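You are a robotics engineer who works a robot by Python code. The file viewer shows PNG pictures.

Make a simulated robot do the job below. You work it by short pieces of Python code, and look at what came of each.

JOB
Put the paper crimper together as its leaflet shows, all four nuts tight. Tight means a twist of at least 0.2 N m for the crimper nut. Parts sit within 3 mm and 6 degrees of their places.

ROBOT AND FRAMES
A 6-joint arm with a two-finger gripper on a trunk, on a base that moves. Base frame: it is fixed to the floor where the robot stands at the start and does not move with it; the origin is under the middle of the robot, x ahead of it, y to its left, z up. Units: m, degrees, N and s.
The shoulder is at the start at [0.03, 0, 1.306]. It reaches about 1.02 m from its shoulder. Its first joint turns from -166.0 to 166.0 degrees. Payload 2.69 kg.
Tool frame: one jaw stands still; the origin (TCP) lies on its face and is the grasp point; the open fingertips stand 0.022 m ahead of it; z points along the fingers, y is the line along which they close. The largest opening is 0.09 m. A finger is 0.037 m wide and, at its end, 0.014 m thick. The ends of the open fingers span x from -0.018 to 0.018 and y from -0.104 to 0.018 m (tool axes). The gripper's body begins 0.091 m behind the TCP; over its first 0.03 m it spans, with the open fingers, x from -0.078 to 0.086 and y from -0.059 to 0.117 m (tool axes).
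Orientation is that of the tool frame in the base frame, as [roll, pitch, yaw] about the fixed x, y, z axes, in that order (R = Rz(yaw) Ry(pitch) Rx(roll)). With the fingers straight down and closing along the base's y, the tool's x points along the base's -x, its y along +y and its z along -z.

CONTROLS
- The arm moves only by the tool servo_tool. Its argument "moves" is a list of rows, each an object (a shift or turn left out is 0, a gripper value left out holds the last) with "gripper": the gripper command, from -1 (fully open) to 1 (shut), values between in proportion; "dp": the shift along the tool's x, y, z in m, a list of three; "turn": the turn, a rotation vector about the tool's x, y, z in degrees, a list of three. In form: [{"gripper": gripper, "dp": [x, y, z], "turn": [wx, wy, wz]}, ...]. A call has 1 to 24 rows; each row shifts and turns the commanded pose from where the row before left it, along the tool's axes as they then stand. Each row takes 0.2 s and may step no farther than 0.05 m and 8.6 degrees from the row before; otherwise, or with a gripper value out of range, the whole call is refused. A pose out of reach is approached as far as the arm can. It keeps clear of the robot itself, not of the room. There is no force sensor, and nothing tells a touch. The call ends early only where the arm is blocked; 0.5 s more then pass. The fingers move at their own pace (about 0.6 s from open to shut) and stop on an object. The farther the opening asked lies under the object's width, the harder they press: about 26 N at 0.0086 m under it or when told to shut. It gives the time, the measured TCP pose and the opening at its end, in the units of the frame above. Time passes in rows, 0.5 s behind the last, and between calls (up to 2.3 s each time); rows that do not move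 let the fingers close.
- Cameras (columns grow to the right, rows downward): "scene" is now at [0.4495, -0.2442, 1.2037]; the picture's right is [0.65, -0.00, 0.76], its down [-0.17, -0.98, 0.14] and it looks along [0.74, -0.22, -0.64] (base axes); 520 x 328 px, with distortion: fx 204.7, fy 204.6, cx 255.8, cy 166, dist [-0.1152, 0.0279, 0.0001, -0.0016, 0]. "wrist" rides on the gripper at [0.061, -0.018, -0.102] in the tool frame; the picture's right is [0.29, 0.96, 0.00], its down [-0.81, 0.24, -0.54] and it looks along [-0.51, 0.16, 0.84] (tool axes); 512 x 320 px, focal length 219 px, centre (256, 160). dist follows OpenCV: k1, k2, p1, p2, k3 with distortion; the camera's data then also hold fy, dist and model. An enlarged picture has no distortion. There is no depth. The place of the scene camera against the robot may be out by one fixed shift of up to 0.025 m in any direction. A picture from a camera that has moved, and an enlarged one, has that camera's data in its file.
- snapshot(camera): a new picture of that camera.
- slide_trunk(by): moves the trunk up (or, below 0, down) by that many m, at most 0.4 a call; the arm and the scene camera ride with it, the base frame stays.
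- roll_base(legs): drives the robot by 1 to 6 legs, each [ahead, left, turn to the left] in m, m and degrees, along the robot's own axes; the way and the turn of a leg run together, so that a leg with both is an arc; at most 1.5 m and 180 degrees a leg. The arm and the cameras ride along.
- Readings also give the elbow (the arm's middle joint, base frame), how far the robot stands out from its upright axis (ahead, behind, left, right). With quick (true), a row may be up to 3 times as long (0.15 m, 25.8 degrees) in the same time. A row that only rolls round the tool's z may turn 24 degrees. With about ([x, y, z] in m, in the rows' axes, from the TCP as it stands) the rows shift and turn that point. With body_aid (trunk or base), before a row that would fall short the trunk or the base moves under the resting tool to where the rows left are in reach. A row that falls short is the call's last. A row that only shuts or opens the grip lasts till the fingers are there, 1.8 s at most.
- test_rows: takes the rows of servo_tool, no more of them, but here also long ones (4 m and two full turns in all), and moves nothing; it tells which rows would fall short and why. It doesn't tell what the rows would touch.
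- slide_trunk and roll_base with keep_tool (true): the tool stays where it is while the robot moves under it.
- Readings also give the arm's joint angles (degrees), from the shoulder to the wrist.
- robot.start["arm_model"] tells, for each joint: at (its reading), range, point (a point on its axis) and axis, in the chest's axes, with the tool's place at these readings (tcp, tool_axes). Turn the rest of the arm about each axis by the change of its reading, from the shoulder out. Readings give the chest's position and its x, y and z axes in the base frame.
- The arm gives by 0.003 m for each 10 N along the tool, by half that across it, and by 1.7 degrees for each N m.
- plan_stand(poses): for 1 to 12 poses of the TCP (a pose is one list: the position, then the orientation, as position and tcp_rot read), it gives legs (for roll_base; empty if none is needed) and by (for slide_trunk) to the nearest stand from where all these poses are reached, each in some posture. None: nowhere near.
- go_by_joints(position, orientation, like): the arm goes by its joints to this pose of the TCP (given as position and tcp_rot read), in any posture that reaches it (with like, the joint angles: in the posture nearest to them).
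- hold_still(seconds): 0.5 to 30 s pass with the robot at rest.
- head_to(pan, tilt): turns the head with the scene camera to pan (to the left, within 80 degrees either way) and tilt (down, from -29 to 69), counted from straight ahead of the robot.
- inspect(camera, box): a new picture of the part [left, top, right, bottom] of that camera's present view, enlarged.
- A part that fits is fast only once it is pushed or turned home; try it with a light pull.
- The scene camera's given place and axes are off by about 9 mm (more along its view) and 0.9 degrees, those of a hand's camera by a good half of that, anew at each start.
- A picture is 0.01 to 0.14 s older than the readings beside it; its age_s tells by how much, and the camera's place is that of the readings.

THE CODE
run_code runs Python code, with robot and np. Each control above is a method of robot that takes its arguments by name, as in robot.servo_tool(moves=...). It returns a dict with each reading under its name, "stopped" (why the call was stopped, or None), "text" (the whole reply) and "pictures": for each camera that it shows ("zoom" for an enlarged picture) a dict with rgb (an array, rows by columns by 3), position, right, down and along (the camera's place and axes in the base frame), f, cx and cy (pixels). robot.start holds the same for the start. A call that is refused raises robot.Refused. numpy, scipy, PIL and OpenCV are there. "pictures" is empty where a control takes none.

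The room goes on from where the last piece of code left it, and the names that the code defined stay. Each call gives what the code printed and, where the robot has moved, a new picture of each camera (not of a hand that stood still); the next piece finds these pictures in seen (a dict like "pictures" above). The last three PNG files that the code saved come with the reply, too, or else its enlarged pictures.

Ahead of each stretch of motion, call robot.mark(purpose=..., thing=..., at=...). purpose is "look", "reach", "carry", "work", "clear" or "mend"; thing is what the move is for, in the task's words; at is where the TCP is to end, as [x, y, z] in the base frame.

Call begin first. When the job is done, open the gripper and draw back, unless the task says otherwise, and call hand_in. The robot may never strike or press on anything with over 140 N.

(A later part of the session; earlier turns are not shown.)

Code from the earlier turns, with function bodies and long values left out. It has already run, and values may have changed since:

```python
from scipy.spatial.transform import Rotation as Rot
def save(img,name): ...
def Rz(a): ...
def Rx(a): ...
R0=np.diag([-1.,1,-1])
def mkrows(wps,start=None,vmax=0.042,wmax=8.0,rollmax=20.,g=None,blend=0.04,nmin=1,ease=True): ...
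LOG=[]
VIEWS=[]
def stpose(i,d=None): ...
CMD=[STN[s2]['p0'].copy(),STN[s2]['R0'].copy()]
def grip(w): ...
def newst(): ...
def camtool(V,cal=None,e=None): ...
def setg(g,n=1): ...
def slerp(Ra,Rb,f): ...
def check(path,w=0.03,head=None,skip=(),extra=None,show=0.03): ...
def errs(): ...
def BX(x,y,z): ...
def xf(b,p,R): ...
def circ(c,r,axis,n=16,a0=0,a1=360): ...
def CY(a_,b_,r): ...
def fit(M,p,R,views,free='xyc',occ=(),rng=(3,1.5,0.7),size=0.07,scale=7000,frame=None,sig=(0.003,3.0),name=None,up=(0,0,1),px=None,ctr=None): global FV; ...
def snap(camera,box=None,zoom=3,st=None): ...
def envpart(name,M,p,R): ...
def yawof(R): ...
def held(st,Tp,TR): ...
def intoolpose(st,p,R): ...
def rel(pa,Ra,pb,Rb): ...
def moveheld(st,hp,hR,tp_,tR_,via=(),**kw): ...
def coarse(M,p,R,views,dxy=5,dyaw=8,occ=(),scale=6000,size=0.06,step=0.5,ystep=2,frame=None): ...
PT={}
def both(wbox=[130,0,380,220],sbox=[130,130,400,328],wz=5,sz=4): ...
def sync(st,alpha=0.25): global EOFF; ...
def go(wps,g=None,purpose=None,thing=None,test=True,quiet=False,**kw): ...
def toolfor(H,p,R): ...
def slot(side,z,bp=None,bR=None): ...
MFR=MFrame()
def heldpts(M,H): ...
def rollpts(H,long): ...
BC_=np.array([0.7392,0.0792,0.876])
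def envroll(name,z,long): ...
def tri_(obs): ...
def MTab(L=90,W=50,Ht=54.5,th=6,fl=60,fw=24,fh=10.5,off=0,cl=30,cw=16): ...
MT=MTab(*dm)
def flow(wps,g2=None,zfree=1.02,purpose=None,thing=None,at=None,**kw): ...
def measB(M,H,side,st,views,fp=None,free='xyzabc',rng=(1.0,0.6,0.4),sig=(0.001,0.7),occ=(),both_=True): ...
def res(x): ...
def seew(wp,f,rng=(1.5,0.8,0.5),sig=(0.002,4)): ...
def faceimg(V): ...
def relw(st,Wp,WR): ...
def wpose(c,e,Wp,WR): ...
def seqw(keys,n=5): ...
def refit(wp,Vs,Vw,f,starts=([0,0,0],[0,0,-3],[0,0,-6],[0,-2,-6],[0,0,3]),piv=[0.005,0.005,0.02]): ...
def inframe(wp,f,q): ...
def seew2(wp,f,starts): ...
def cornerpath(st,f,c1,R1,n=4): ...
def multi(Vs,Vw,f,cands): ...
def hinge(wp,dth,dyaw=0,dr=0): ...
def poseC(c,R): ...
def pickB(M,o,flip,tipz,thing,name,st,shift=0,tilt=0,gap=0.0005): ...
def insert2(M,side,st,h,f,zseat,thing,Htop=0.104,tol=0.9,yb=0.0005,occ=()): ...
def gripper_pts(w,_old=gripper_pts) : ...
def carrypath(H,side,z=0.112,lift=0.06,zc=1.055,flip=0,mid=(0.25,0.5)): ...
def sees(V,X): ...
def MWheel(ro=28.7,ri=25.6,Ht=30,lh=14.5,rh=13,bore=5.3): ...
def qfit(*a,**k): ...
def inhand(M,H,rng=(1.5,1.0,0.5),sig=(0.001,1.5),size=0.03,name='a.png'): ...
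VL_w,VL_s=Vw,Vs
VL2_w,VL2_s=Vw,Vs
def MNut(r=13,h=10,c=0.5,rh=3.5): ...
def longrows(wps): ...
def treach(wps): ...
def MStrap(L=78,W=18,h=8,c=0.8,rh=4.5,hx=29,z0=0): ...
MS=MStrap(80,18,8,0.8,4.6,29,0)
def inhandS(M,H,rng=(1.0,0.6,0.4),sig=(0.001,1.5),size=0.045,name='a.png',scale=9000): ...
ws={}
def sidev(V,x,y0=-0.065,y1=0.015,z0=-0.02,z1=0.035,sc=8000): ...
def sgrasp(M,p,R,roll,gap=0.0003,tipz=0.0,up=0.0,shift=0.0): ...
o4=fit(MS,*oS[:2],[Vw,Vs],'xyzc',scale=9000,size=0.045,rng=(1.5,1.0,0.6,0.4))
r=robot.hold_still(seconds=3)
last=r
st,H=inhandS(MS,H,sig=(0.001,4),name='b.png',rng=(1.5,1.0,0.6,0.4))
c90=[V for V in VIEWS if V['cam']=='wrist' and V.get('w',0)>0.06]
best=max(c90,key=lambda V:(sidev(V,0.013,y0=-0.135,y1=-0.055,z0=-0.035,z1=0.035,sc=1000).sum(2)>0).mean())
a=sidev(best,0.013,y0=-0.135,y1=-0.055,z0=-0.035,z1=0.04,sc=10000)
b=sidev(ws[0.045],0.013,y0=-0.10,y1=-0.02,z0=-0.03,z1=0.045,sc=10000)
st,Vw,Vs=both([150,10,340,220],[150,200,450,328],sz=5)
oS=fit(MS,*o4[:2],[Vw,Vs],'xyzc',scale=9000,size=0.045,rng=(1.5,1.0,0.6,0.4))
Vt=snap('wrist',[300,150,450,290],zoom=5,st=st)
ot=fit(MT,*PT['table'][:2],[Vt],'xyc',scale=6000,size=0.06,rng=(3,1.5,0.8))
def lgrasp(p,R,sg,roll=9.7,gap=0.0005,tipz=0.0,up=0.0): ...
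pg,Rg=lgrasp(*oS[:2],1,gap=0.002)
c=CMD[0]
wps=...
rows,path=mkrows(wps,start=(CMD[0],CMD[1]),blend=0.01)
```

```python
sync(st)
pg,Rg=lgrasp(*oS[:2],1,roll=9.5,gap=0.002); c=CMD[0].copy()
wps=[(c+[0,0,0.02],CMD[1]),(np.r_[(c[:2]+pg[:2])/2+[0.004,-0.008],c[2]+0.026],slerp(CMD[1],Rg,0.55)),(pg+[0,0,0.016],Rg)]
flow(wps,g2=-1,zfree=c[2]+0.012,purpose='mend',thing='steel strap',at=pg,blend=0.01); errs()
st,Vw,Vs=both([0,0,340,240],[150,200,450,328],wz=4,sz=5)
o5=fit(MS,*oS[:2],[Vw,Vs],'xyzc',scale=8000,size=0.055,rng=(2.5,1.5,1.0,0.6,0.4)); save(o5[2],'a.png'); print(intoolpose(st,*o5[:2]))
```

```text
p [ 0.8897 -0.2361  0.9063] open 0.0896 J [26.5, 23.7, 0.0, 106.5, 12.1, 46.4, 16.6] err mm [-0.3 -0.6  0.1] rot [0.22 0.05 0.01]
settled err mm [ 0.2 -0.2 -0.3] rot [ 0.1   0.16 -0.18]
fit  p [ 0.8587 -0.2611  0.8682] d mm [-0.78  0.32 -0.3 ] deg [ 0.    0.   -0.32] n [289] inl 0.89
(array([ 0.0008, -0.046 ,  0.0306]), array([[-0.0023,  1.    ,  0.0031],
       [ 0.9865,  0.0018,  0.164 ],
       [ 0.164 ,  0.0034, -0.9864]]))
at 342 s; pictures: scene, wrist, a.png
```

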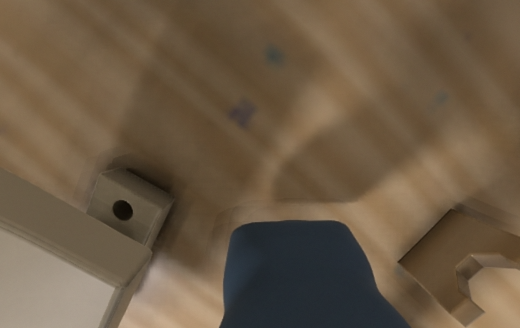

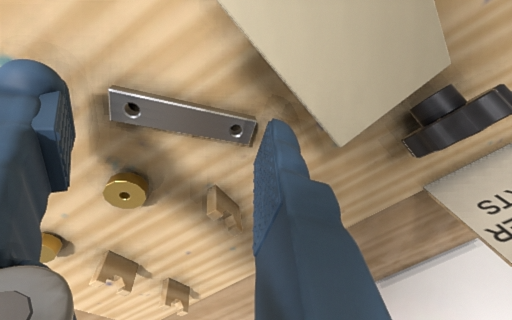

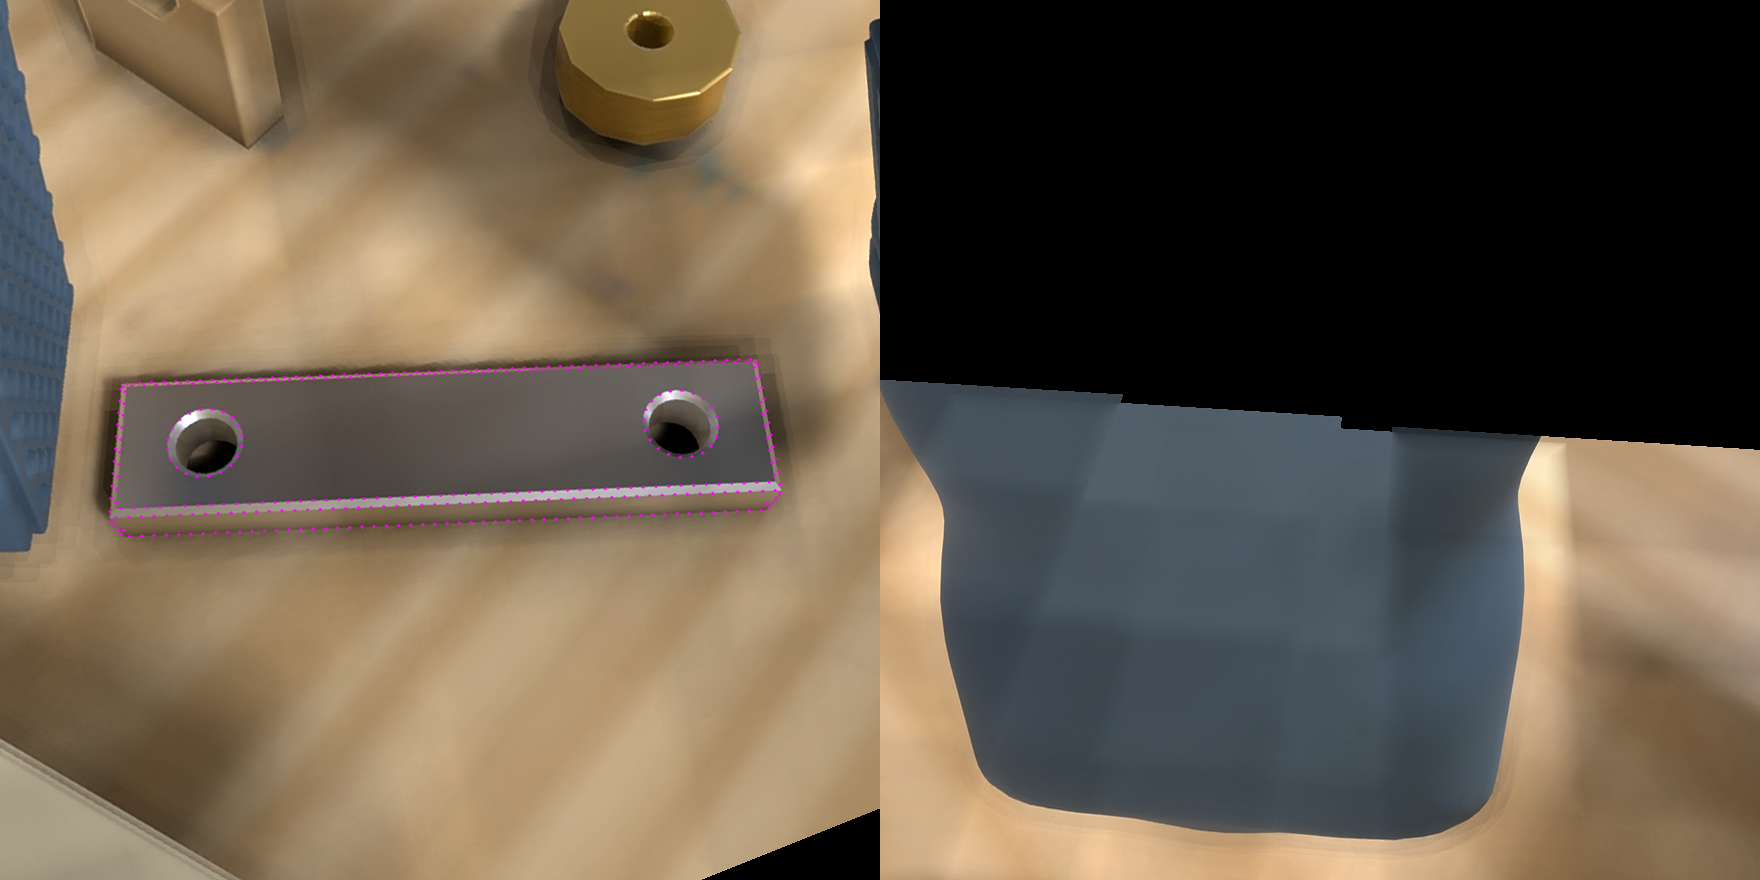

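```python
print(last['head pan, tilt'], last['text'][:1500])
print([(l.get('time',l.get('t')),l['head pan, tilt']) for l in LOG[-10:]])
print(camtool(Vs))
```

```text
[0.0, 20.1] t: 341.6
position: [0.758, -0.5222, 0.9063]
tcp_rot: [170.4, -0.2, 110.7]
opening: 0.0896
joint angles: [26.5, 23.7, 0.0, 106.5, 12.1, 46.4, 16.6]
elbow: [0.499, -0.3163, 1.3533]
joints allow a turn about the tool's z of: [150.0, -190.0]
trunk travel left (down, up): [-0.066, 0.474]
robot x, y, heading: [0.3274, -0.1644, -18.3]
stands out: [0.621, 0.27, 0.27, 0.29]
chest position: [0.33, -0.1665, 0.9972]
chest axes: [[0.9506, -0.3104, -0.0027], [0.3104, 0.9506, 0.0011], [0.0022, -0.0019, 1.0]]
head pan, tilt: [0.0, 20.1]
[(326.2, [0.0, 20.1]), (330.4, [0.0, 20.1]), (331.5, [0.0, 20.1]), (331.8, [0.0, 20.1]), (332.3, [0.0, 20.1]), (332.9, [0.0, 20.1]), (334.0, [0.0, 20.1]), (334.6, [0.0, 20.1]), (335.4, [0.0, 20.1]), (341.6, [0.0, 20.1])]
(array([ 0.0088,  0.0487, -0.0279]), array([[-0.9999,  0.0134,  0.0108],
       [-0.0163, -0.9388, -0.3439],
       [ 0.0055, -0.3441,  0.9389]]))
at 342 s; pictures: none, as the robot has not moved
```

```python
for V in VIEWS[-40:]:
    if V['cam']=='scene': print(V['st'],V['w'],np.round(camtool(V)[0]*1000,1),np.round(Rot.from_matrix(camtool(V)[1]).as_euler('xyz',degrees=True),1))
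```

```text
86 0.022 [ 17.4  57.8 -25.1] [ -20.1   -0.2 -178.9]
87 0.022 [ 17.8  57.5 -25.2] [ -20.2   -0.4 -179. ]
88 0.022 [ 17.8  57.5 -25.2] [ -20.2   -0.4 -179. ]
89 0.0303 [ 18.6  61.1 -25.6] [ -20.1   -0.3 -178.9]
89 0.0303 [ 18.6  61.1 -25.6] [ -20.1   -0.3 -178.9]
90 0.0303 [ 18.7  60.7 -25.7] [ -20.2   -0.4 -179. ]
90 0.0303 [ 18.7  60.7 -25.7] [ -20.2   -0.4 -179. ]
91 0.0222 [ 18.7  60.7 -25.7] [ -20.2   -0.4 -179. ]
92 0.0222 [ 17.6  57.5 -25.7] [ -20.2   -0.3 -179.1]
93 0.0222 [ 17.6  57.7 -25.7] [ -20.1   -0.3 -179. ]
94 0.0222 [ 17.7  57.7 -25.8] [ -20.2   -0.3 -178.9]
95 0.0286 [ 17.6  67.7 -25.7] [ -20.2   -0.2 -179.1]
96 0.0286 [ 17.7  67.6 -25.6] [ -20.2   -0.3 -179.1]
97 0.0139 [ 17.8  67.7 -25.6] [ -20.1   -0.3 -179.1]
98 0.0223 [ 18.   66.7 -24.8] [ -20.3   -0.4 -179.1]
99 0.0157 [ 17.8  66.9 -24.8] [ -20.2   -0.3 -179. ]
100 0.0131 [ 17.8  67.  -24.7] [ -20.1   -0.3 -179. ]
101 0.0131 [ 17.8  67.  -24.7] [ -20.1   -0.3 -179. ]
102 0.0131 [ 17.8  67.  -24.7] [ -20.1   -0.3 -179. ]
103 0.0896 [  8.8  48.7 -27.9] [ -20.1   -0.3 -179.1]
at 342 s; pictures: none, as the robot has not moved
```

```python
sync(st)
pg,Rg=lgrasp(o5[0]*[1,1,0]+[0,0,0.8684],o5[1],1,roll=9.5,gap=0.0007,tipz=-0.0004); pm,_=lgrasp(o5[0],o5[1],1,roll=9.5,gap=0.002,up=0.008)
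go([(pm,Rg),(pg,Rg)],purpose='reach',thing='steel strap',vmax=0.01,blend=0.003); errs()
st=newst(); Vw=snap('wrist',[0,20,300,190],zoom=5,st=st)
o6=fit(MS,*o5[:2],[Vw],'xyzc',scale=8000,size=0.06,rng=(1.5,1.0,0.6,0.4)); save(o6[2],'a.png'); H=intoolpose(st,*o6[:2]); print(H[0], 'near top edge',H[0]+H[1]@[0.04,0,0.0072],'near bottom',H[0]+H[1]@[0.04,0,0],'far top',H[0]+H[1]@[-0.04,0,0.0072])
```

```text
p [ 0.8883 -0.2364  0.8912] open 0.0896 J [26.7, 24.9, 0.0, 107.5, 12.6, 44.3, 15.7] err mm [-0.  -0.2  1.5] rot [ 0.14 -0.01  0.43]
settled err mm [ 0.1 -0.1  0.7] rot [0.18 0.15 0.29]
fit  p [ 0.8591 -0.2613  0.8684] d mm [ 0.35 -0.23  0.18] deg [0.   0.   0.19] n [263] inl 0.91
[-0.0002 -0.0417  0.0154] near top edge [-0.0002 -0.001   0.0149] near bottom [-0.0003 -0.0022  0.022 ] far top [-0.0001 -0.0799  0.0017]
at 342 s; pictures: scene, wrist, a.png
```

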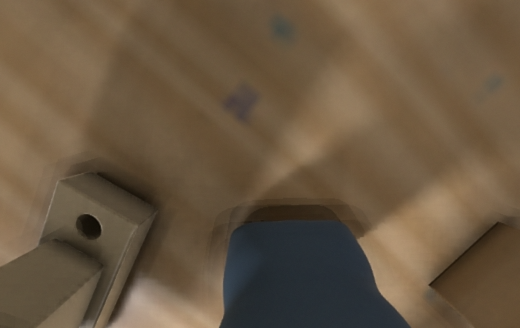

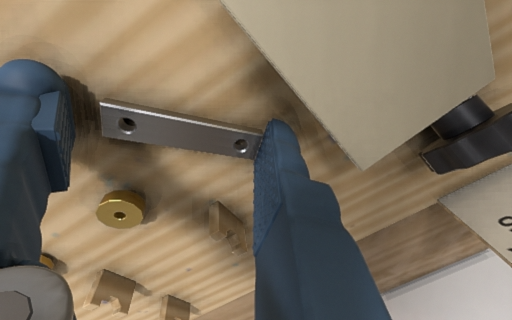

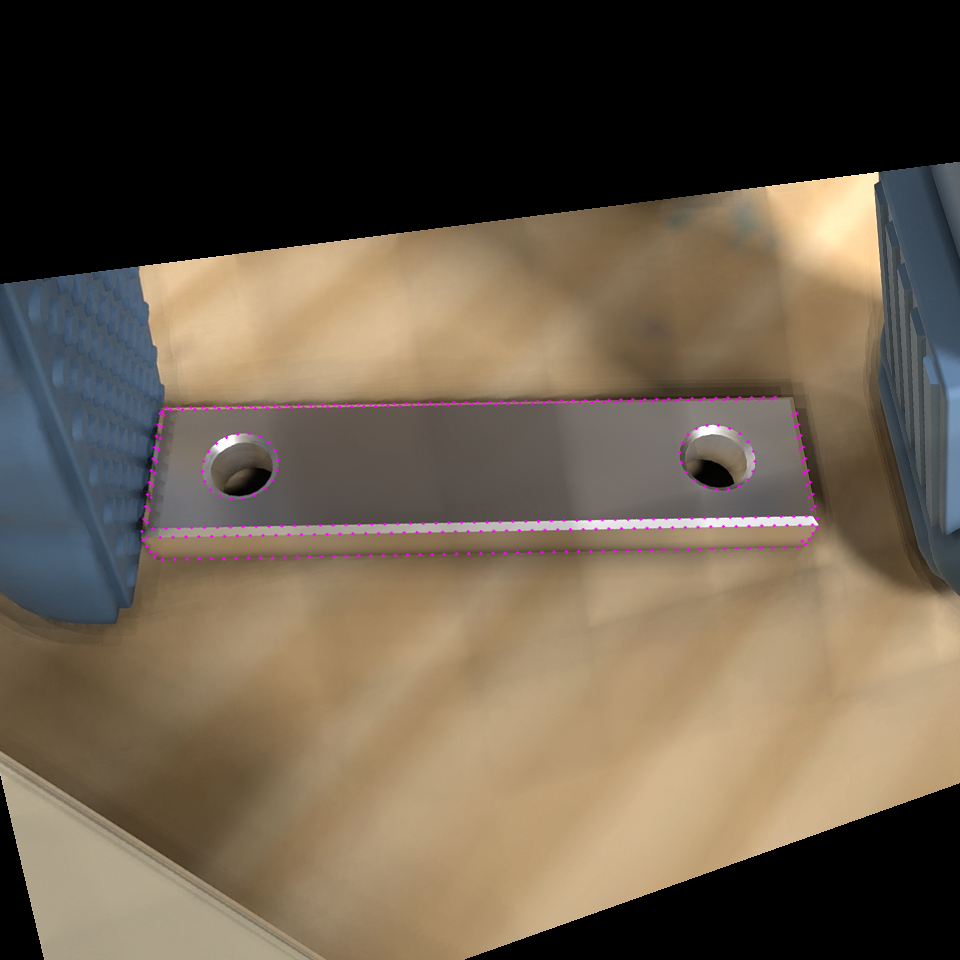

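```python
def inhandL(H,name='a.png',rng=(1.5,1.0,0.6,0.4),sig=(0.001,2)):
    st=newst(); Vw=snap('wrist',[0,20,300,190],zoom=5,st=st)
    h=fit(MS,*held(st,*H),[Vw],'xyzabc',scale=8000,size=0.06,name='held',frame=stpose(st)[1],rng=rng,sig=sig); save(h[2][200:760],name); H=intoolpose(st,*h[:2])
    e=[np.round((H[0]+H[1]@[s*0.04,0,0.0072])*1000,2) for s in (1,-1)]
    print('top edges in tool',e,'opening',last['opening']); return st,H,Vw
setg(grip(0.074)); errs()
st,H,Vw=inhandL(H)
```

```text
p [ 0.8871 -0.2347  0.8919] open 0.0783 J [26.4, 24.7, 0.0, 107.5, 11.7, 44.3, 16.7] err mm [-1.2  1.5  2.2] rot [-0.41  0.18  0.23]
settled err mm [-0.9 -0.   2.4] rot [-0.52  0.24  0.21]
fit held p [ 0.8581 -0.2606  0.8693] d mm [0.61 0.39 1.21] deg [-0.76  6.84  0.86] n [202] inl 0.95
top edges in tool [array([-0.32, -0.67, 15.61]), array([ -0.51, -79.74,   3.46])] opening 0.0783
at 343 s; pictures: scene, wrist, a.png
```

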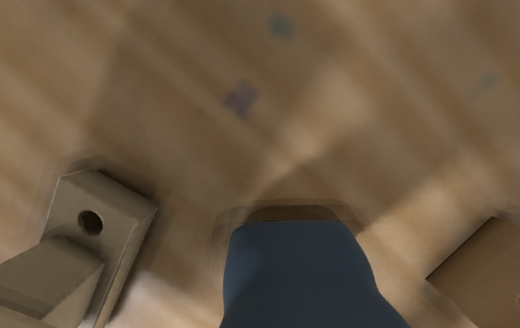

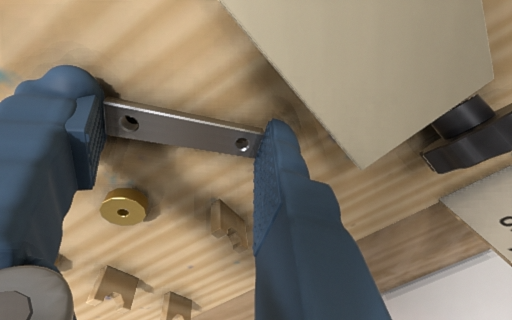

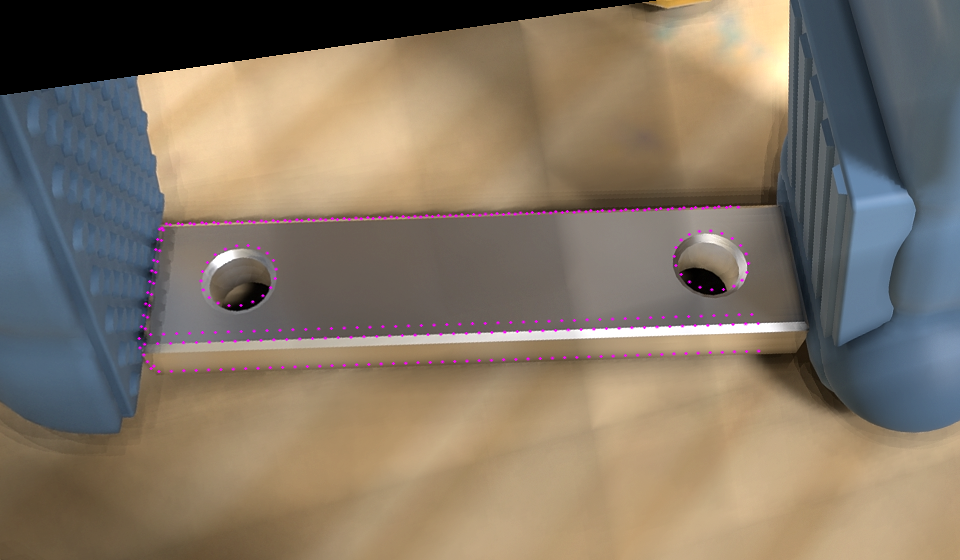

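```python
def inhandL(H,name='a.png',rng=(1.0,0.6,0.4),sig=(0.001,1),V=None,free='xyzabc'):
    if V is None: st=newst(); V=snap('wrist',[0,20,300,190],zoom=5,st=st)
    st=V['st']; p,R=held(st,*H); F=stpose(st)[1]
    p,R=coarse(MS,p,R,[V],dxy=2,dyaw=1,ystep=0.5,step=0.25,scale=8000,size=0.06,frame=F)
    h=fit(MS,p,R,[V],free,scale=8000,size=0.06,name='held',frame=F,rng=rng,sig=sig); save(h[2][200:760],name); H=intoolpose(st,*h[:2])
    e=[np.round((H[0]+H[1]@[s*0.04,0,0.0072])*1000,2) for s in (1,-1)]
    print('top edges in tool',e,'side tilt %.1f'%np.degrees(np.arcsin(H[1][0,2])),'opening',last['opening']); return st,H,V
st,H,Vw=inhandL(intoolpose(st,*o6[:2]),V=Vw)
go([(CMD[0]+[0,0,0.008],CMD[1])],purpose='carry',thing='steel strap',vmax=0.004); errs()
st,H1,Vw1=inhandL(H,name='b.png')
```

```text
fit held p [ 0.8585 -0.2609  0.8686] d mm [ 0.13  0.06 -0.29] deg [ 0.08 -0.21  0.33] n [240] inl 0.91
top edges in tool [array([-0.01, -0.69, 16.45]), array([ -0.16, -79.69,   3.84])] side tilt -0.0 opening 0.0783
p [ 0.8877 -0.2367  0.8973] open 0.0783 J [26.7, 24.0, 0.0, 107.5, 12.4, 44.8, 16.0] err mm [-0.7 -0.6 -0.4] rot [ 0.05 -0.22  0.13]
settled err mm [-0.7  0.1 -0.5] rot [ 0.05 -0.09  0.11]
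fit held p [ 0.8588 -0.2604  0.8734] d mm [ 0.09  0.09 -0.1 ] deg [0.22 0.02 0.18] n [268] inl 0.96
top edges in tool [array([-0.04, -0.6 , 16.51]), array([  0.05, -79.55,   3.59])] side tilt -0.1 opening 0.0783
at 344 s; pictures: scene, wrist, a.png, b.png
```

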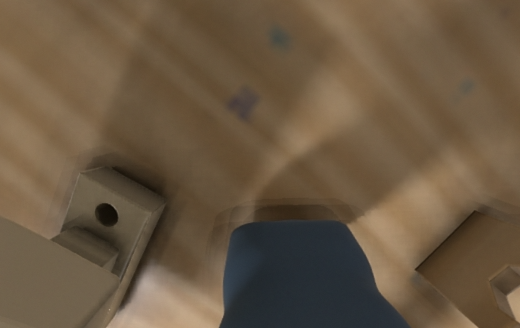

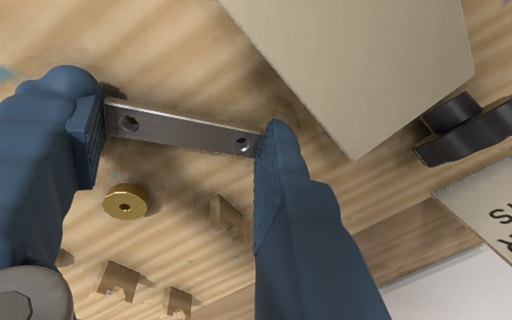

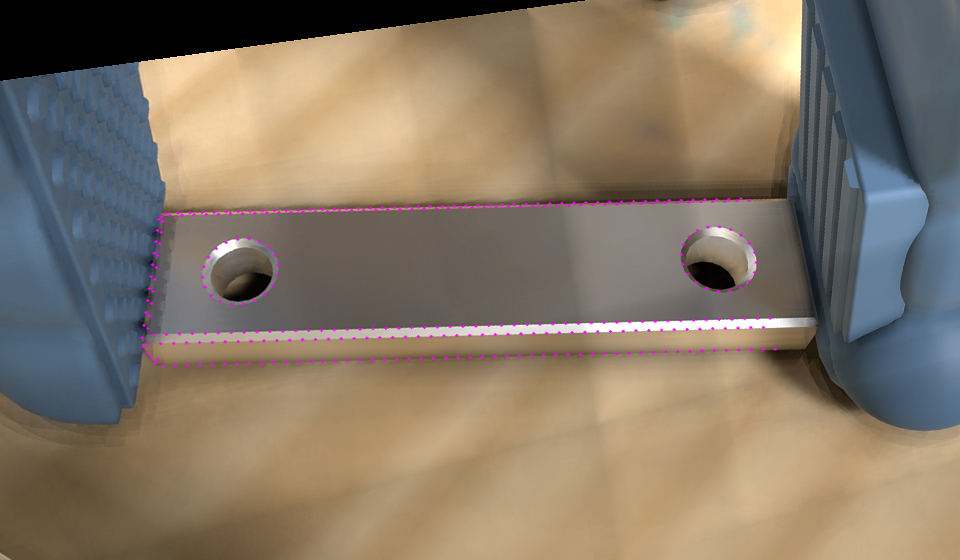

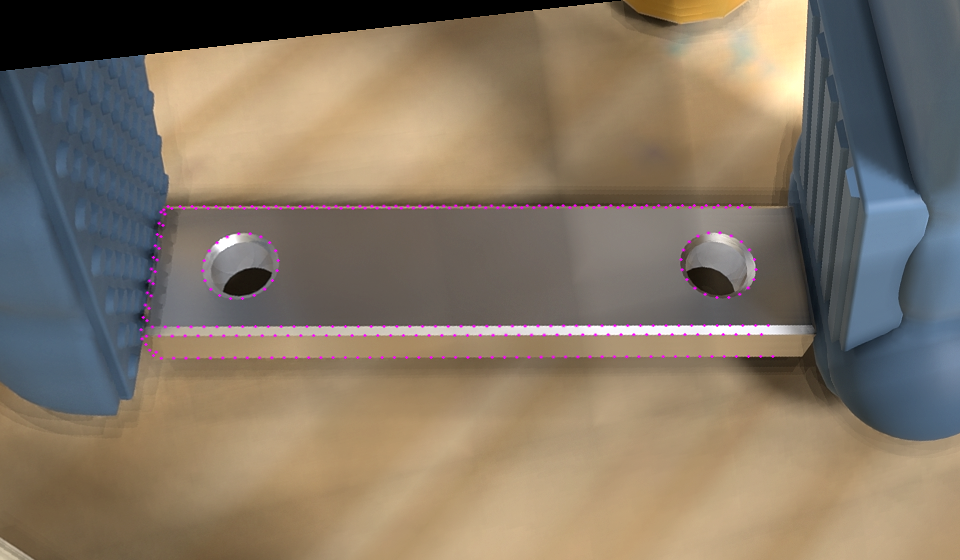

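```python
last=robot.hold_still(seconds=3)
st,H,Vw=inhandL(H1,name='b.png'); envpart('strapA',None,0,0)
def MRods():
    E=[];C=[];B=[]
    for sx in (1,-1):
        E+=circ((sx*29,0,118.5),2.1,2,10); C.append(CY((sx*29,0,105),(sx*29,0,117.5),3.0)); B.append(BX((sx*29-2,sx*29+2),(-2,2),(104,118.3)))
    return dict(edges=E,cyl=C,boxes=B,ctr=[0,0,0.112])
MRS=MRods()
for V in (VL_w,VL2_w):
    r_=fit(MRS,*slot(1,0,BC_),[V],'xyzc',scale=12000,size=0.04,rng=(1.0,0.6,0.4)); 
r_=fit(MRS,*slot(1,0,BC_),[VL_w,VL_s],'xyzc',scale=12000,size=0.04,rng=(1.0,0.6,0.4)); save(r_[2],'a.png')
sync(st)
ps,Rs=slot(1,0.1255,BC_); tp,tR=toolfor(H,ps+[0,-0.015,0],Rs); c=CMD[0].copy()
wps=[(c+[-0.003,-0.004,0.075],CMD[1]),(np.r_[c[:2]*0.7+tp[:2]*0.3,1.045],slerp(CMD[1],tR,0.45)),(tp+[0.003,-0.10,0.022],tR),(tp,tR)]
rows,path=mkrows(wps,start=(CMD[0],CMD[1]),vmax=0.028,wmax=5); print(len(rows),tp); check(path[1:],0.078,extra=heldpts(MS,H),show=0.025)
```

```text
fit held p [ 0.8589 -0.2603  0.8733] d mm [0.01 0.01 0.01] deg [0.05 0.06 0.04] n [272] inl 0.95
top edges in tool [array([-0.07, -0.59, 16.56]), array([  0.07, -79.53,   3.57])] side tilt -0.1 opening 0.0783
fit  p [0.7393 0.1594 0.8762] d mm [0.29 0.25 0.16] deg [ 0.    0.   -0.24] n [35] inl 1.00
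fit  p [0.739  0.1598 0.8768] d mm [-0.07  0.59  0.8 ] deg [ 0.   0.  -0.1] n [43] inl 1.00
fit  p [0.7397 0.1595 0.8761] d mm [0.66 0.33 0.06] deg [ 0.   0.  -0.3] n [33, 9] inl 0.93
19 [0.7769 0.1444 1.0251]
J range [-27.  -5. 104.  -6.  51.  17.] [ 27.  21. 120.  11.  57. 122.]
[(('mov', 'rod2'), 7, 17), (('held', 'rod2'), 9, 17), (('held', 'rod3'), 9, 17), (('fix', 'rod3'), 14, 17), (('mov', 'fL:0'), 15, 17), (('fix', 'table:0'), 15, 0), (('held', 'rL:1'), 20, 17), (('held', 'rL:5'), 20, 17), (('mov', 'rod0'), 20, 11), (('held', 'rL:0'), 21, 17), (('held', 'rL:4'), 21, 17), (('held', 'fL:0'), 23, 17), (('held', 'fL:1'), 23, 17), (('fix', 'fL:1'), 24, 17)]
at 347 s; pictures: scene, wrist, b.png, a.png
```

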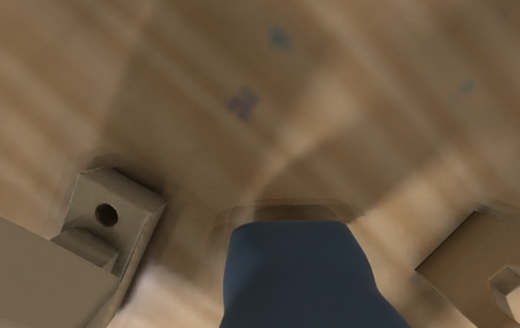

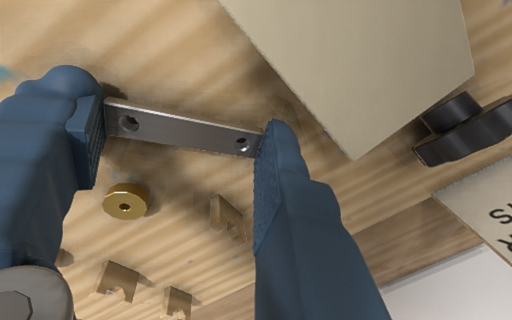

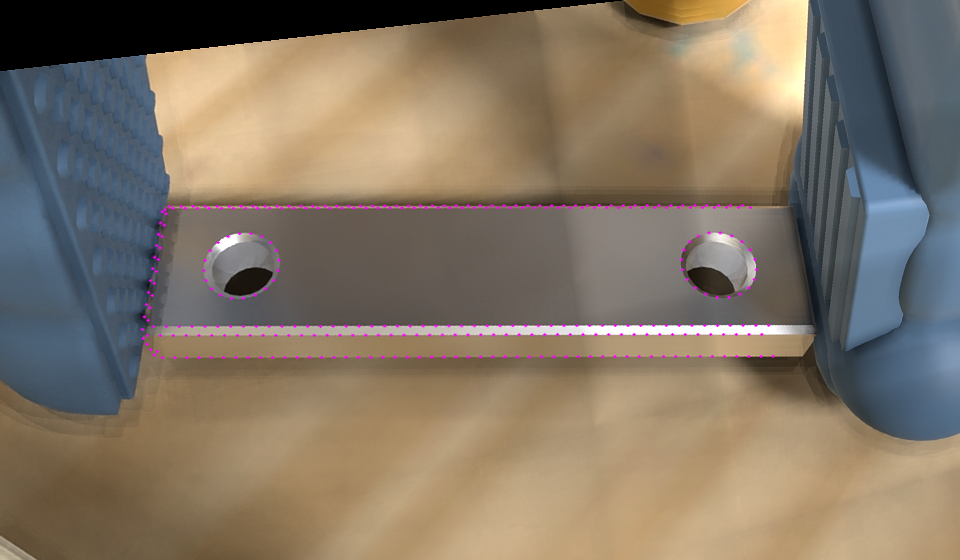

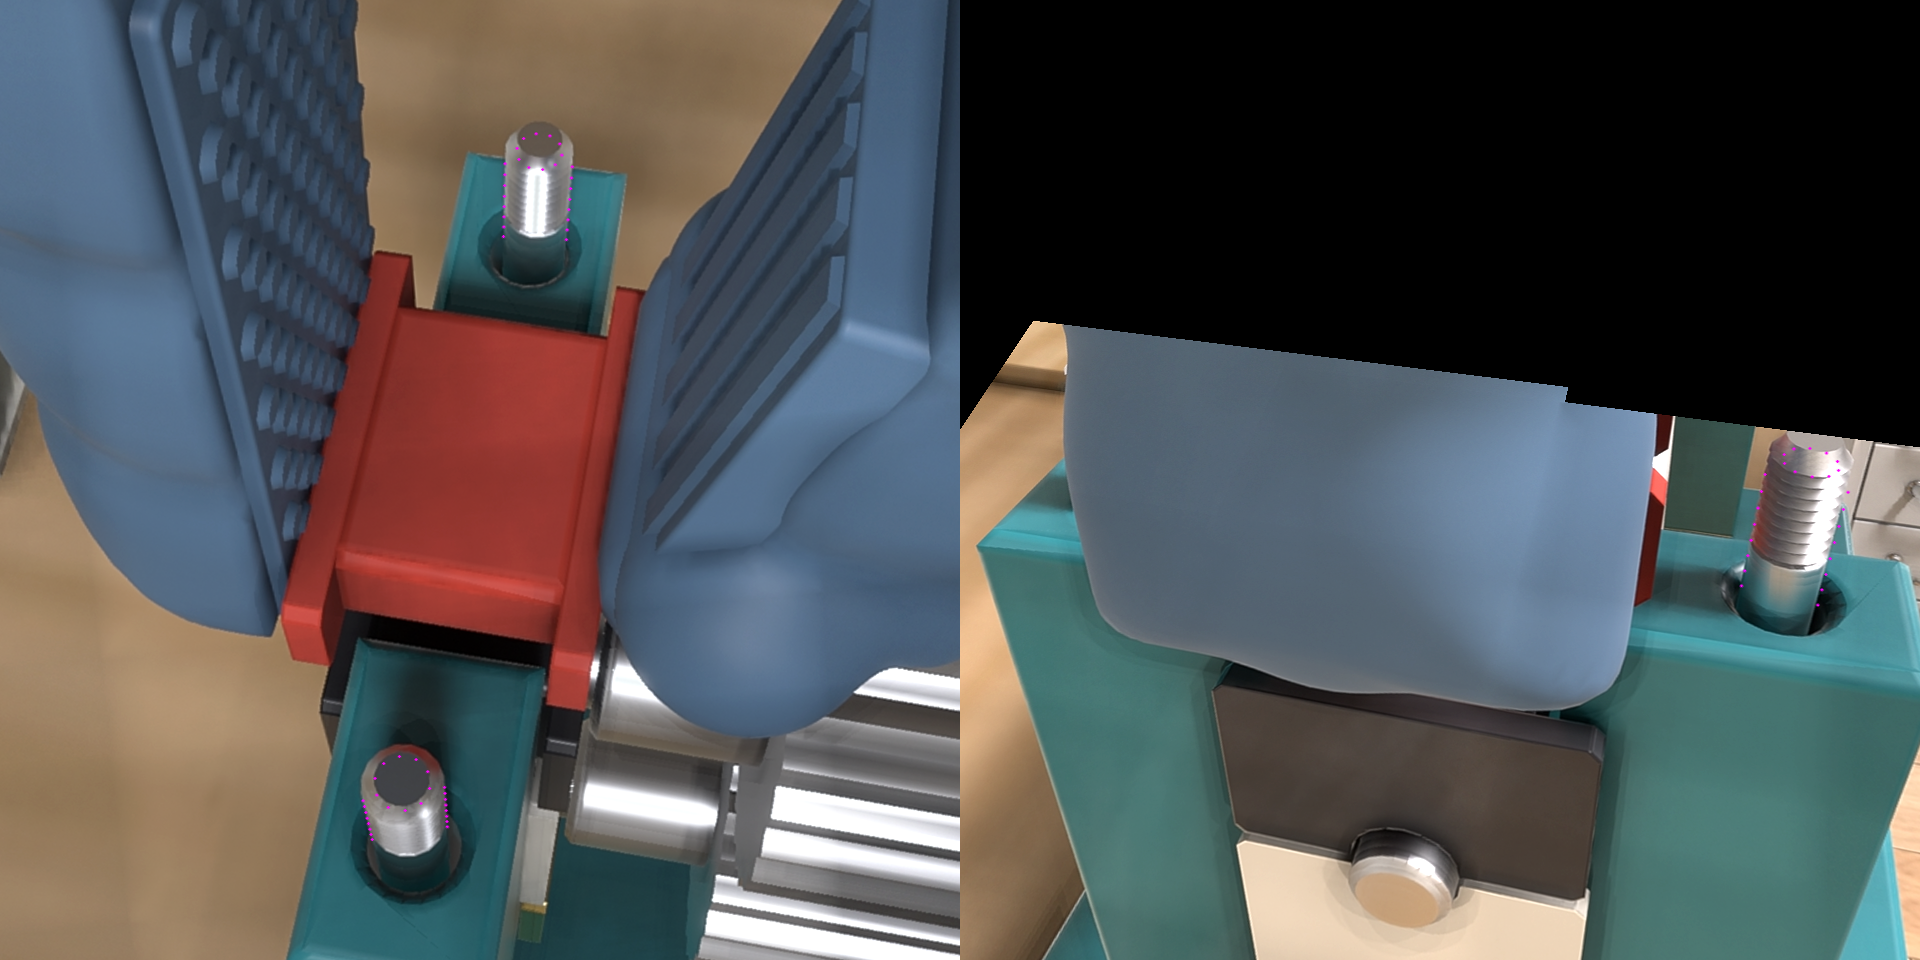

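```python
def MRods(top=120.3,rt=1.95):
    E=[];C=[];B=[]
    for sx in (1,-1):
        E+=circ((sx*29,0,top),rt,2,12); C.append(CY((sx*29,0,106),(sx*29,0,top-2),2.95)); B.append(BX((sx*29-1.3,sx*29+1.3),(-1.3,1.3),(104,top-0.3)))
    return dict(edges=E,cyl=C,boxes=B,ctr=[0,0,0.112])
MRS=MRods()
for Vv in ([VL_w,VL_s],[VL2_w]):
    r_=fit(MRS,*slot(1,0,BC_),Vv,'xyzc',scale=12000,size=0.04,rng=(0.8,0.5,0.3)); 
save(r_[2],'b.png')
ps,Rs=slot(1,0.127,BC_); tp,tR=toolfor(H,ps+[0,-0.014,0],Rs); c=CMD[0].copy()
wps=[(c+[-0.003,-0.004,0.075],CMD[1]),(np.r_[c[:2]*0.7+tp[:2]*0.3,1.05],slerp(CMD[1],tR,0.45)),(tp+[0.003,-0.10,0.024],tR),(tp,tR)]
go(wps,purpose='carry',thing='steel strap',vmax=0.028,wmax=5); errs()
st=newst(); Vw=snap('wrist',[0,0,300,190],zoom=5,st=st)
st,H,Vw=inhandL(H,V=Vw,name='c.png')
h=held(st,*H)
r_=fit(MRS,*slot(1,0,BC_),[Vw],'xyzc',scale=10000,size=0.05,rng=(2,1.2,0.8,0.5,0.3),occ=[xf(b,*h) for b in MS['boxes']]); save(r_[2],'a.png'); print(rel(*h,*r_[:2]))
```

```text
fit  p [0.7394 0.1595 0.8763] d mm [0.39 0.26 0.28] deg [ 0.    0.   -0.25] n [31, 5] inl 1.00
fit  p [0.7398 0.1597 0.8742] d mm [ 0.8   0.54 -1.85] deg [0.   0.   0.26] n [32] inl 1.00
p [0.7762 0.1452 1.0282] open 0.0783 J [-27.3, 0.3, 0.0, 117.6, -5.5, 54.0, 121.5] err mm [-0.8 -0.1  1.6] rot [0.03 0.14 0.08]
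settled err mm [-0.3 -0.1  1.6] rot [0.11 0.07 0.05]
fit held p [0.7389 0.1454 1.0051] d mm [ 0.24  0.01 -0.4 ] deg [-0.33  0.22 -0.12] n [268] inl 0.97
top edges in tool [array([ 0.25, -0.33, 15.93]), array([  0.18, -79.34,   3.39])] side tilt -0.3 opening 0.0783
fit  p [0.7383 0.1591 0.8756] d mm [-0.71 -0.12 -0.37] deg [ 0.    0.   -0.11] n [32] inl 1.00
(array([  0.53, -13.7 , 129.45]), array([ 0.32, -0.25,  0.31]))
at 352 s; pictures: scene, wrist, b.png, c.png, a.png
```

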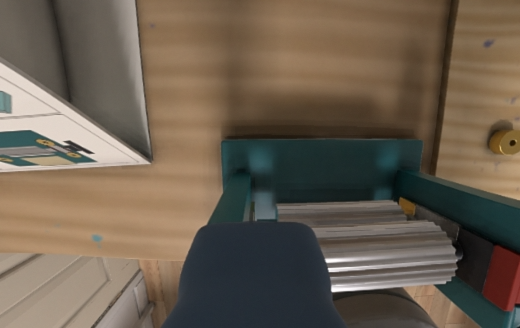

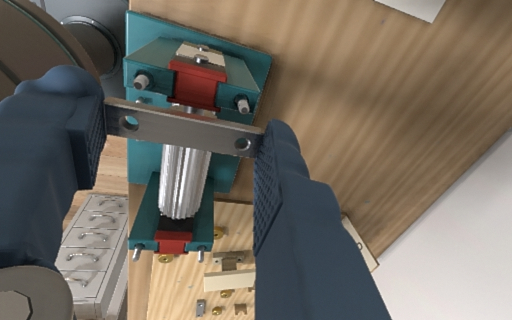

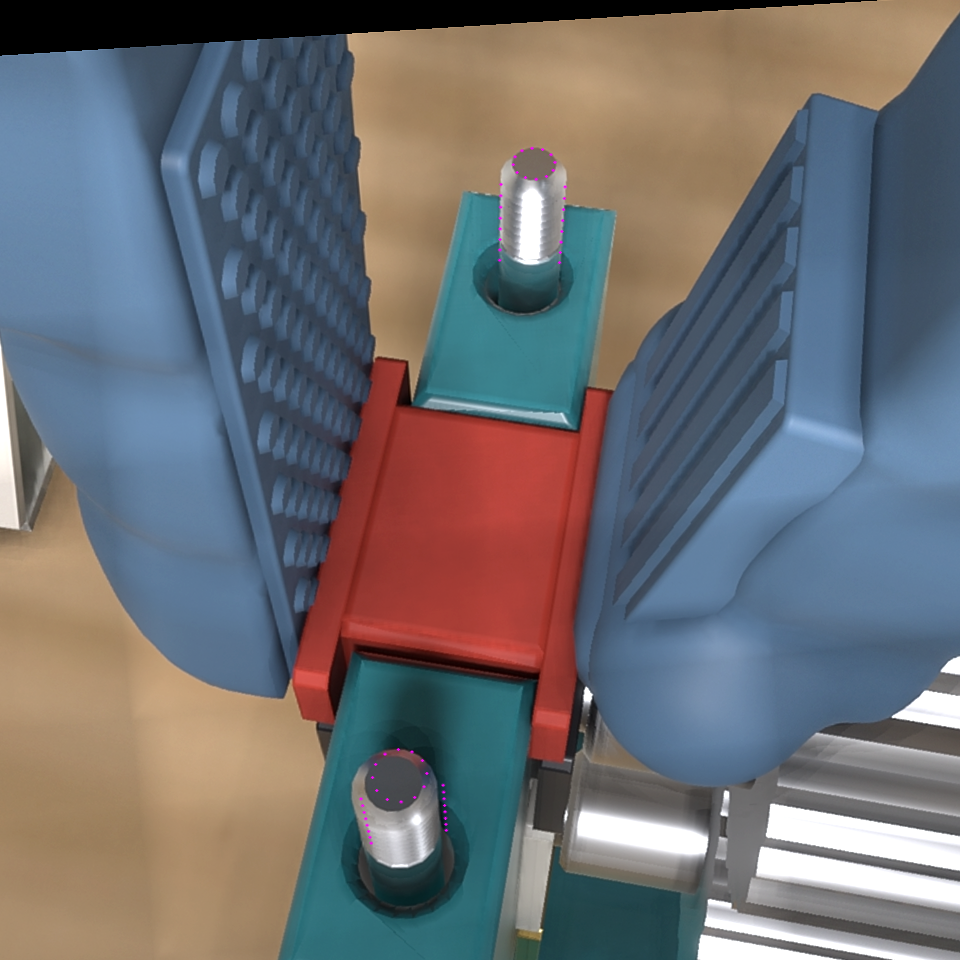

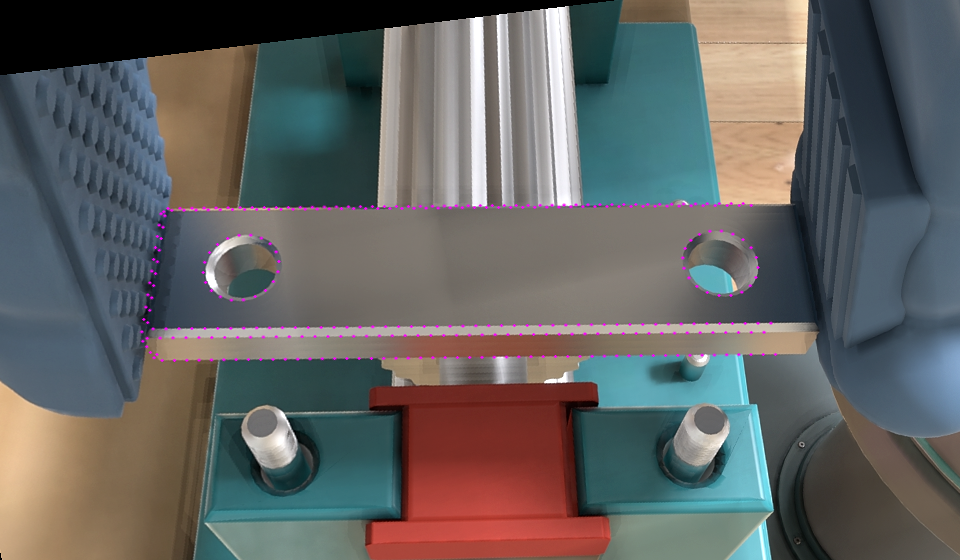

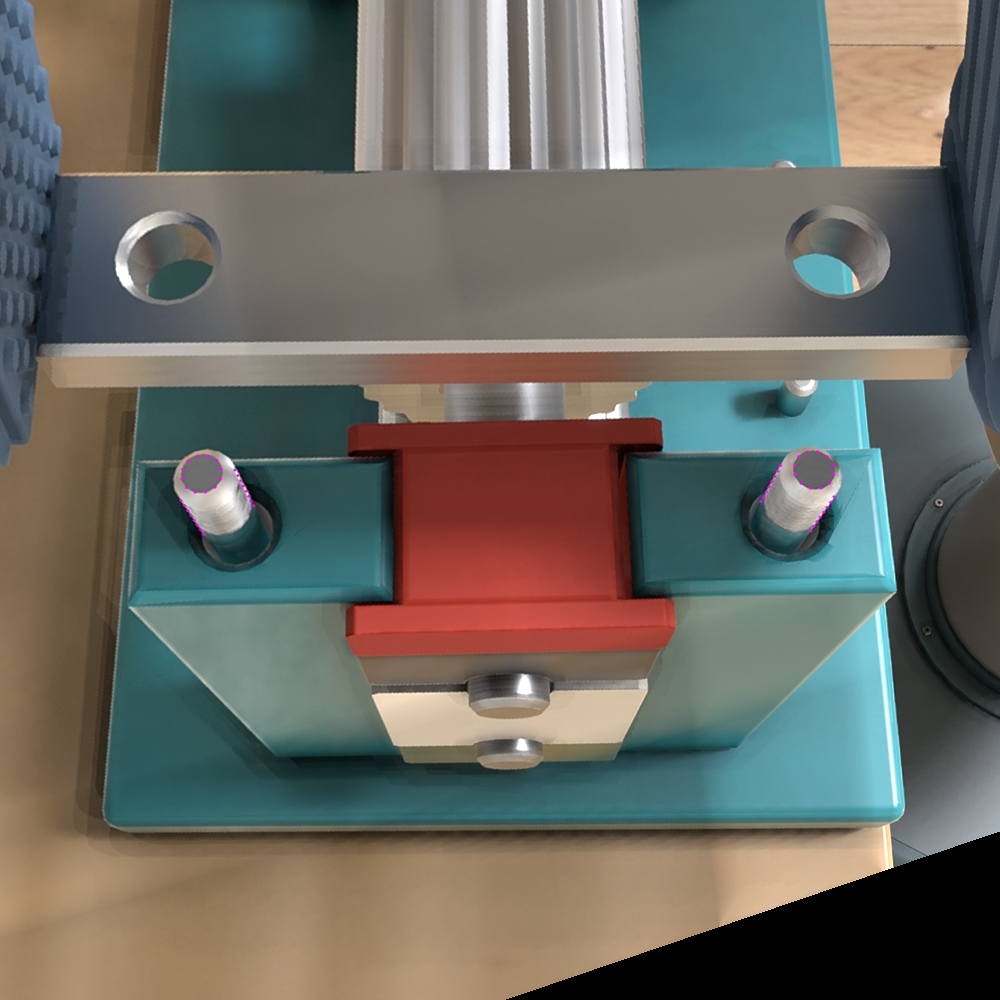

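```python
occ=[xf(b,*h) for b in MS['boxes']]
rods=r_[:2]
fr=fit(MFR,rods[0],rods[1],[Vw],'xyc',scale=9000,size=0.055,rng=(1.5,1.0,0.6,0.4),occ=occ,ctr=[0,0,0.1]); FO=(rods[1].T@(fr[0]-rods[0]),rods[1].T@fr[1]); print('frame vs rods',FO[0],yawof(FO[1]))
moveheld(st,*h,rods[0]+[0,0,0.1228],rods[1],via=[(rods[0]+[0,-0.003,0.126],rods[1])],purpose='carry',thing='steel strap',vmax=0.006,blend=0.003); errs()
def measS(H,rods,FO):
    st=newst(); Vw=snap('wrist',[0,0,300,190],zoom=5,st=st)
    st,H,Vw=inhandL(H,V=Vw,name='c.png'); h=held(st,*H); occ=[xf(b,*h) for b in MS['boxes']]
    fr=fit(MFR,rods[0]+rods[1]@FO[0],rods[1]@FO[1],[Vw],'xyzc',scale=9000,size=0.055,rng=(2.0,1.2,0.6,0.4),occ=occ,ctr=[0,0,0.1]); save(fr[2],'a.png')
    R=fr[1]@FO[1].T; rods=(fr[0]-R@FO[0],R); print('strap vs rods',rel(*h,*rods)); return st,H,h,rods
st,H,h,rods=measS(H,rods,FO)
```

```text
fit  p [0.7382 0.1588 0.8756] d mm [-0.16 -0.26  0.  ] deg [0.   0.   0.65] n [198] inl 0.91
frame vs rods [-0.0002 -0.0003  0.    ] 0.6468174642677387
p [0.7752 0.1601 1.0213] open 0.0783 J [-29.4, 1.7, 0.0, 117.1, -6.5, 53.6, 124.1] err mm [-0.9  1.2 -0.1] rot [-0.27 -0.18  0.34]
settled err mm [-0.4  0.3 -0.2] rot [-0.22 -0.18  0.28]
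fit held p [0.738  0.1593 0.9982] d mm [ 0.11  0.   -0.12] deg [0.03 0.26 0.07] n [261] inl 0.97
top edges in tool [array([ 0.31, -0.33, 15.83]), array([  0.28, -79.33,   3.25])] side tilt -0.6 opening 0.0783
fit  p [0.7377 0.16   0.8764] d mm [-0.49  1.18  0.75] deg [0.   0.   0.17] n [162] inl 0.86
strap vs rods (array([  0.13,  -1.  , 121.8 ]), array([ 0.06, -0.14,  0.07]))
at 354 s; pictures: scene, wrist, c.png, a.png
```

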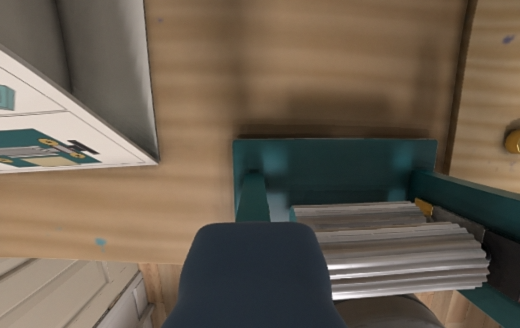

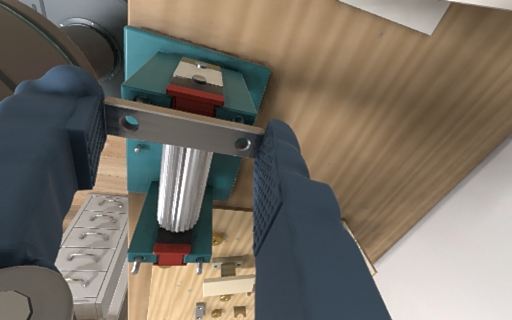

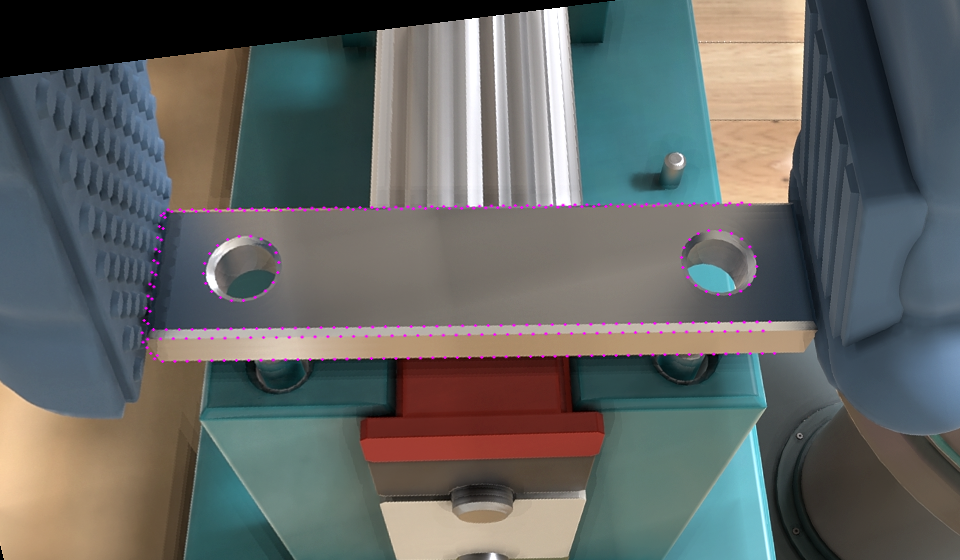

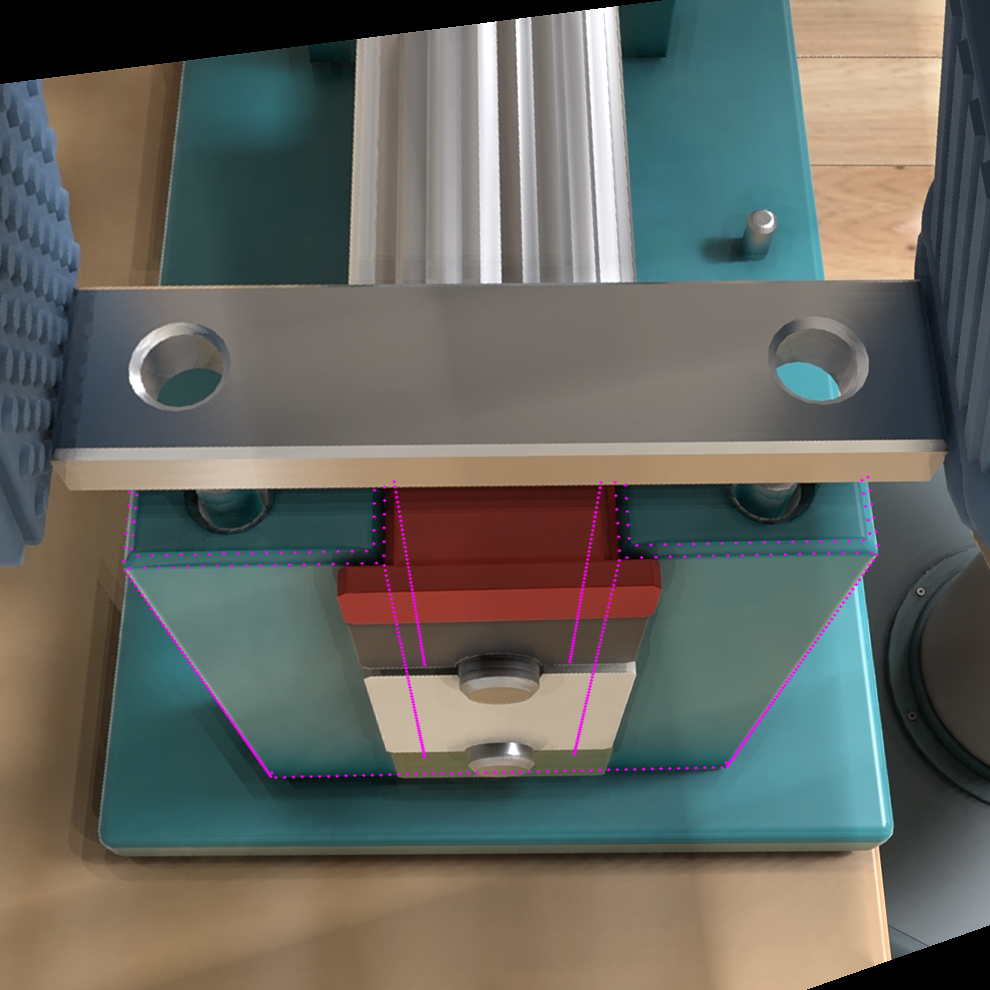

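```python
tgt=rods[0]+[0,-0.0004,0]
moveheld(st,*h,tgt+[0,0,0.1145],rods[1],purpose='carry',thing='steel strap',vmax=0.004); p,R=errs()
st,H,h,rods2=measS(H,rods,FO)
if (h[0]-rods2[0])[2]<0.1175:
    moveheld(st,*h,rods2[0]+[0,0,0.1048],rods2[1],purpose='carry',thing='steel strap',vmax=0.005); errs()
    st,H,h,rods2=measS(H,rods2,FO)
```

```text
p [0.7763 0.1595 1.0141] open 0.0783 J [-29.3, 2.3, 0.0, 117.6, -6.3, 52.9, 124.5] err mm [ 0.6 -0.3  0.3] rot [ 0.01  0.25 -0.37]
settled err mm [ 0.6 -0.6  0.1] rot [ 0.02  0.25 -0.46]
fit held p [0.7383 0.1595 0.9912] d mm [ 0.01 -0.01 -0.06] deg [-0.04 -0.07 -0.03] n [259] inl 0.98
top edges in tool [array([ 0.35, -0.34, 15.74]), array([  0.29, -79.36,   3.22])] side tilt -0.5 opening 0.0783
fit  p [0.7388 0.1598 0.8757] d mm [ 1.09 -0.15 -0.63] deg [0.   0.   0.15] n [152] inl 0.88
strap vs rods (array([ -0.65,  -0.56, 115.49]), array([-0.05,  0.21, -0.59]))
p [0.7755 0.1615 1.0049] open 0.0783 J [-29.4, 2.9, 0.0, 118.4, -6.4, 51.4, 124.3] err mm [-1.3  1.3  1.6] rot [-0.17  0.11  0.11]
settled err mm [-1.1 -0.   0.9] rot [-0.08  0.32 -0.06]
fit held p [0.7377 0.1601 0.9817] d mm [-0.03 -0.03 -0.09] deg [-0.3  -0.29 -0.18] n [264] inl 0.98
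top edges in tool [array([ 0.45, -0.38, 15.43]), array([  0.21, -79.45,   3.32])] side tilt -0.2 opening 0.0783
fit  p [0.7379 0.1596 0.8761] d mm [-0.83 -0.27  0.37] deg [ 0.    0.   -0.53] n [147] inl 0.99
strap vs rods (array([ -0.41,   0.22, 105.59]), array([-0.4 ,  0.02,  0.6 ]))
at 356 s; pictures: scene, wrist, c.png, a.png
```

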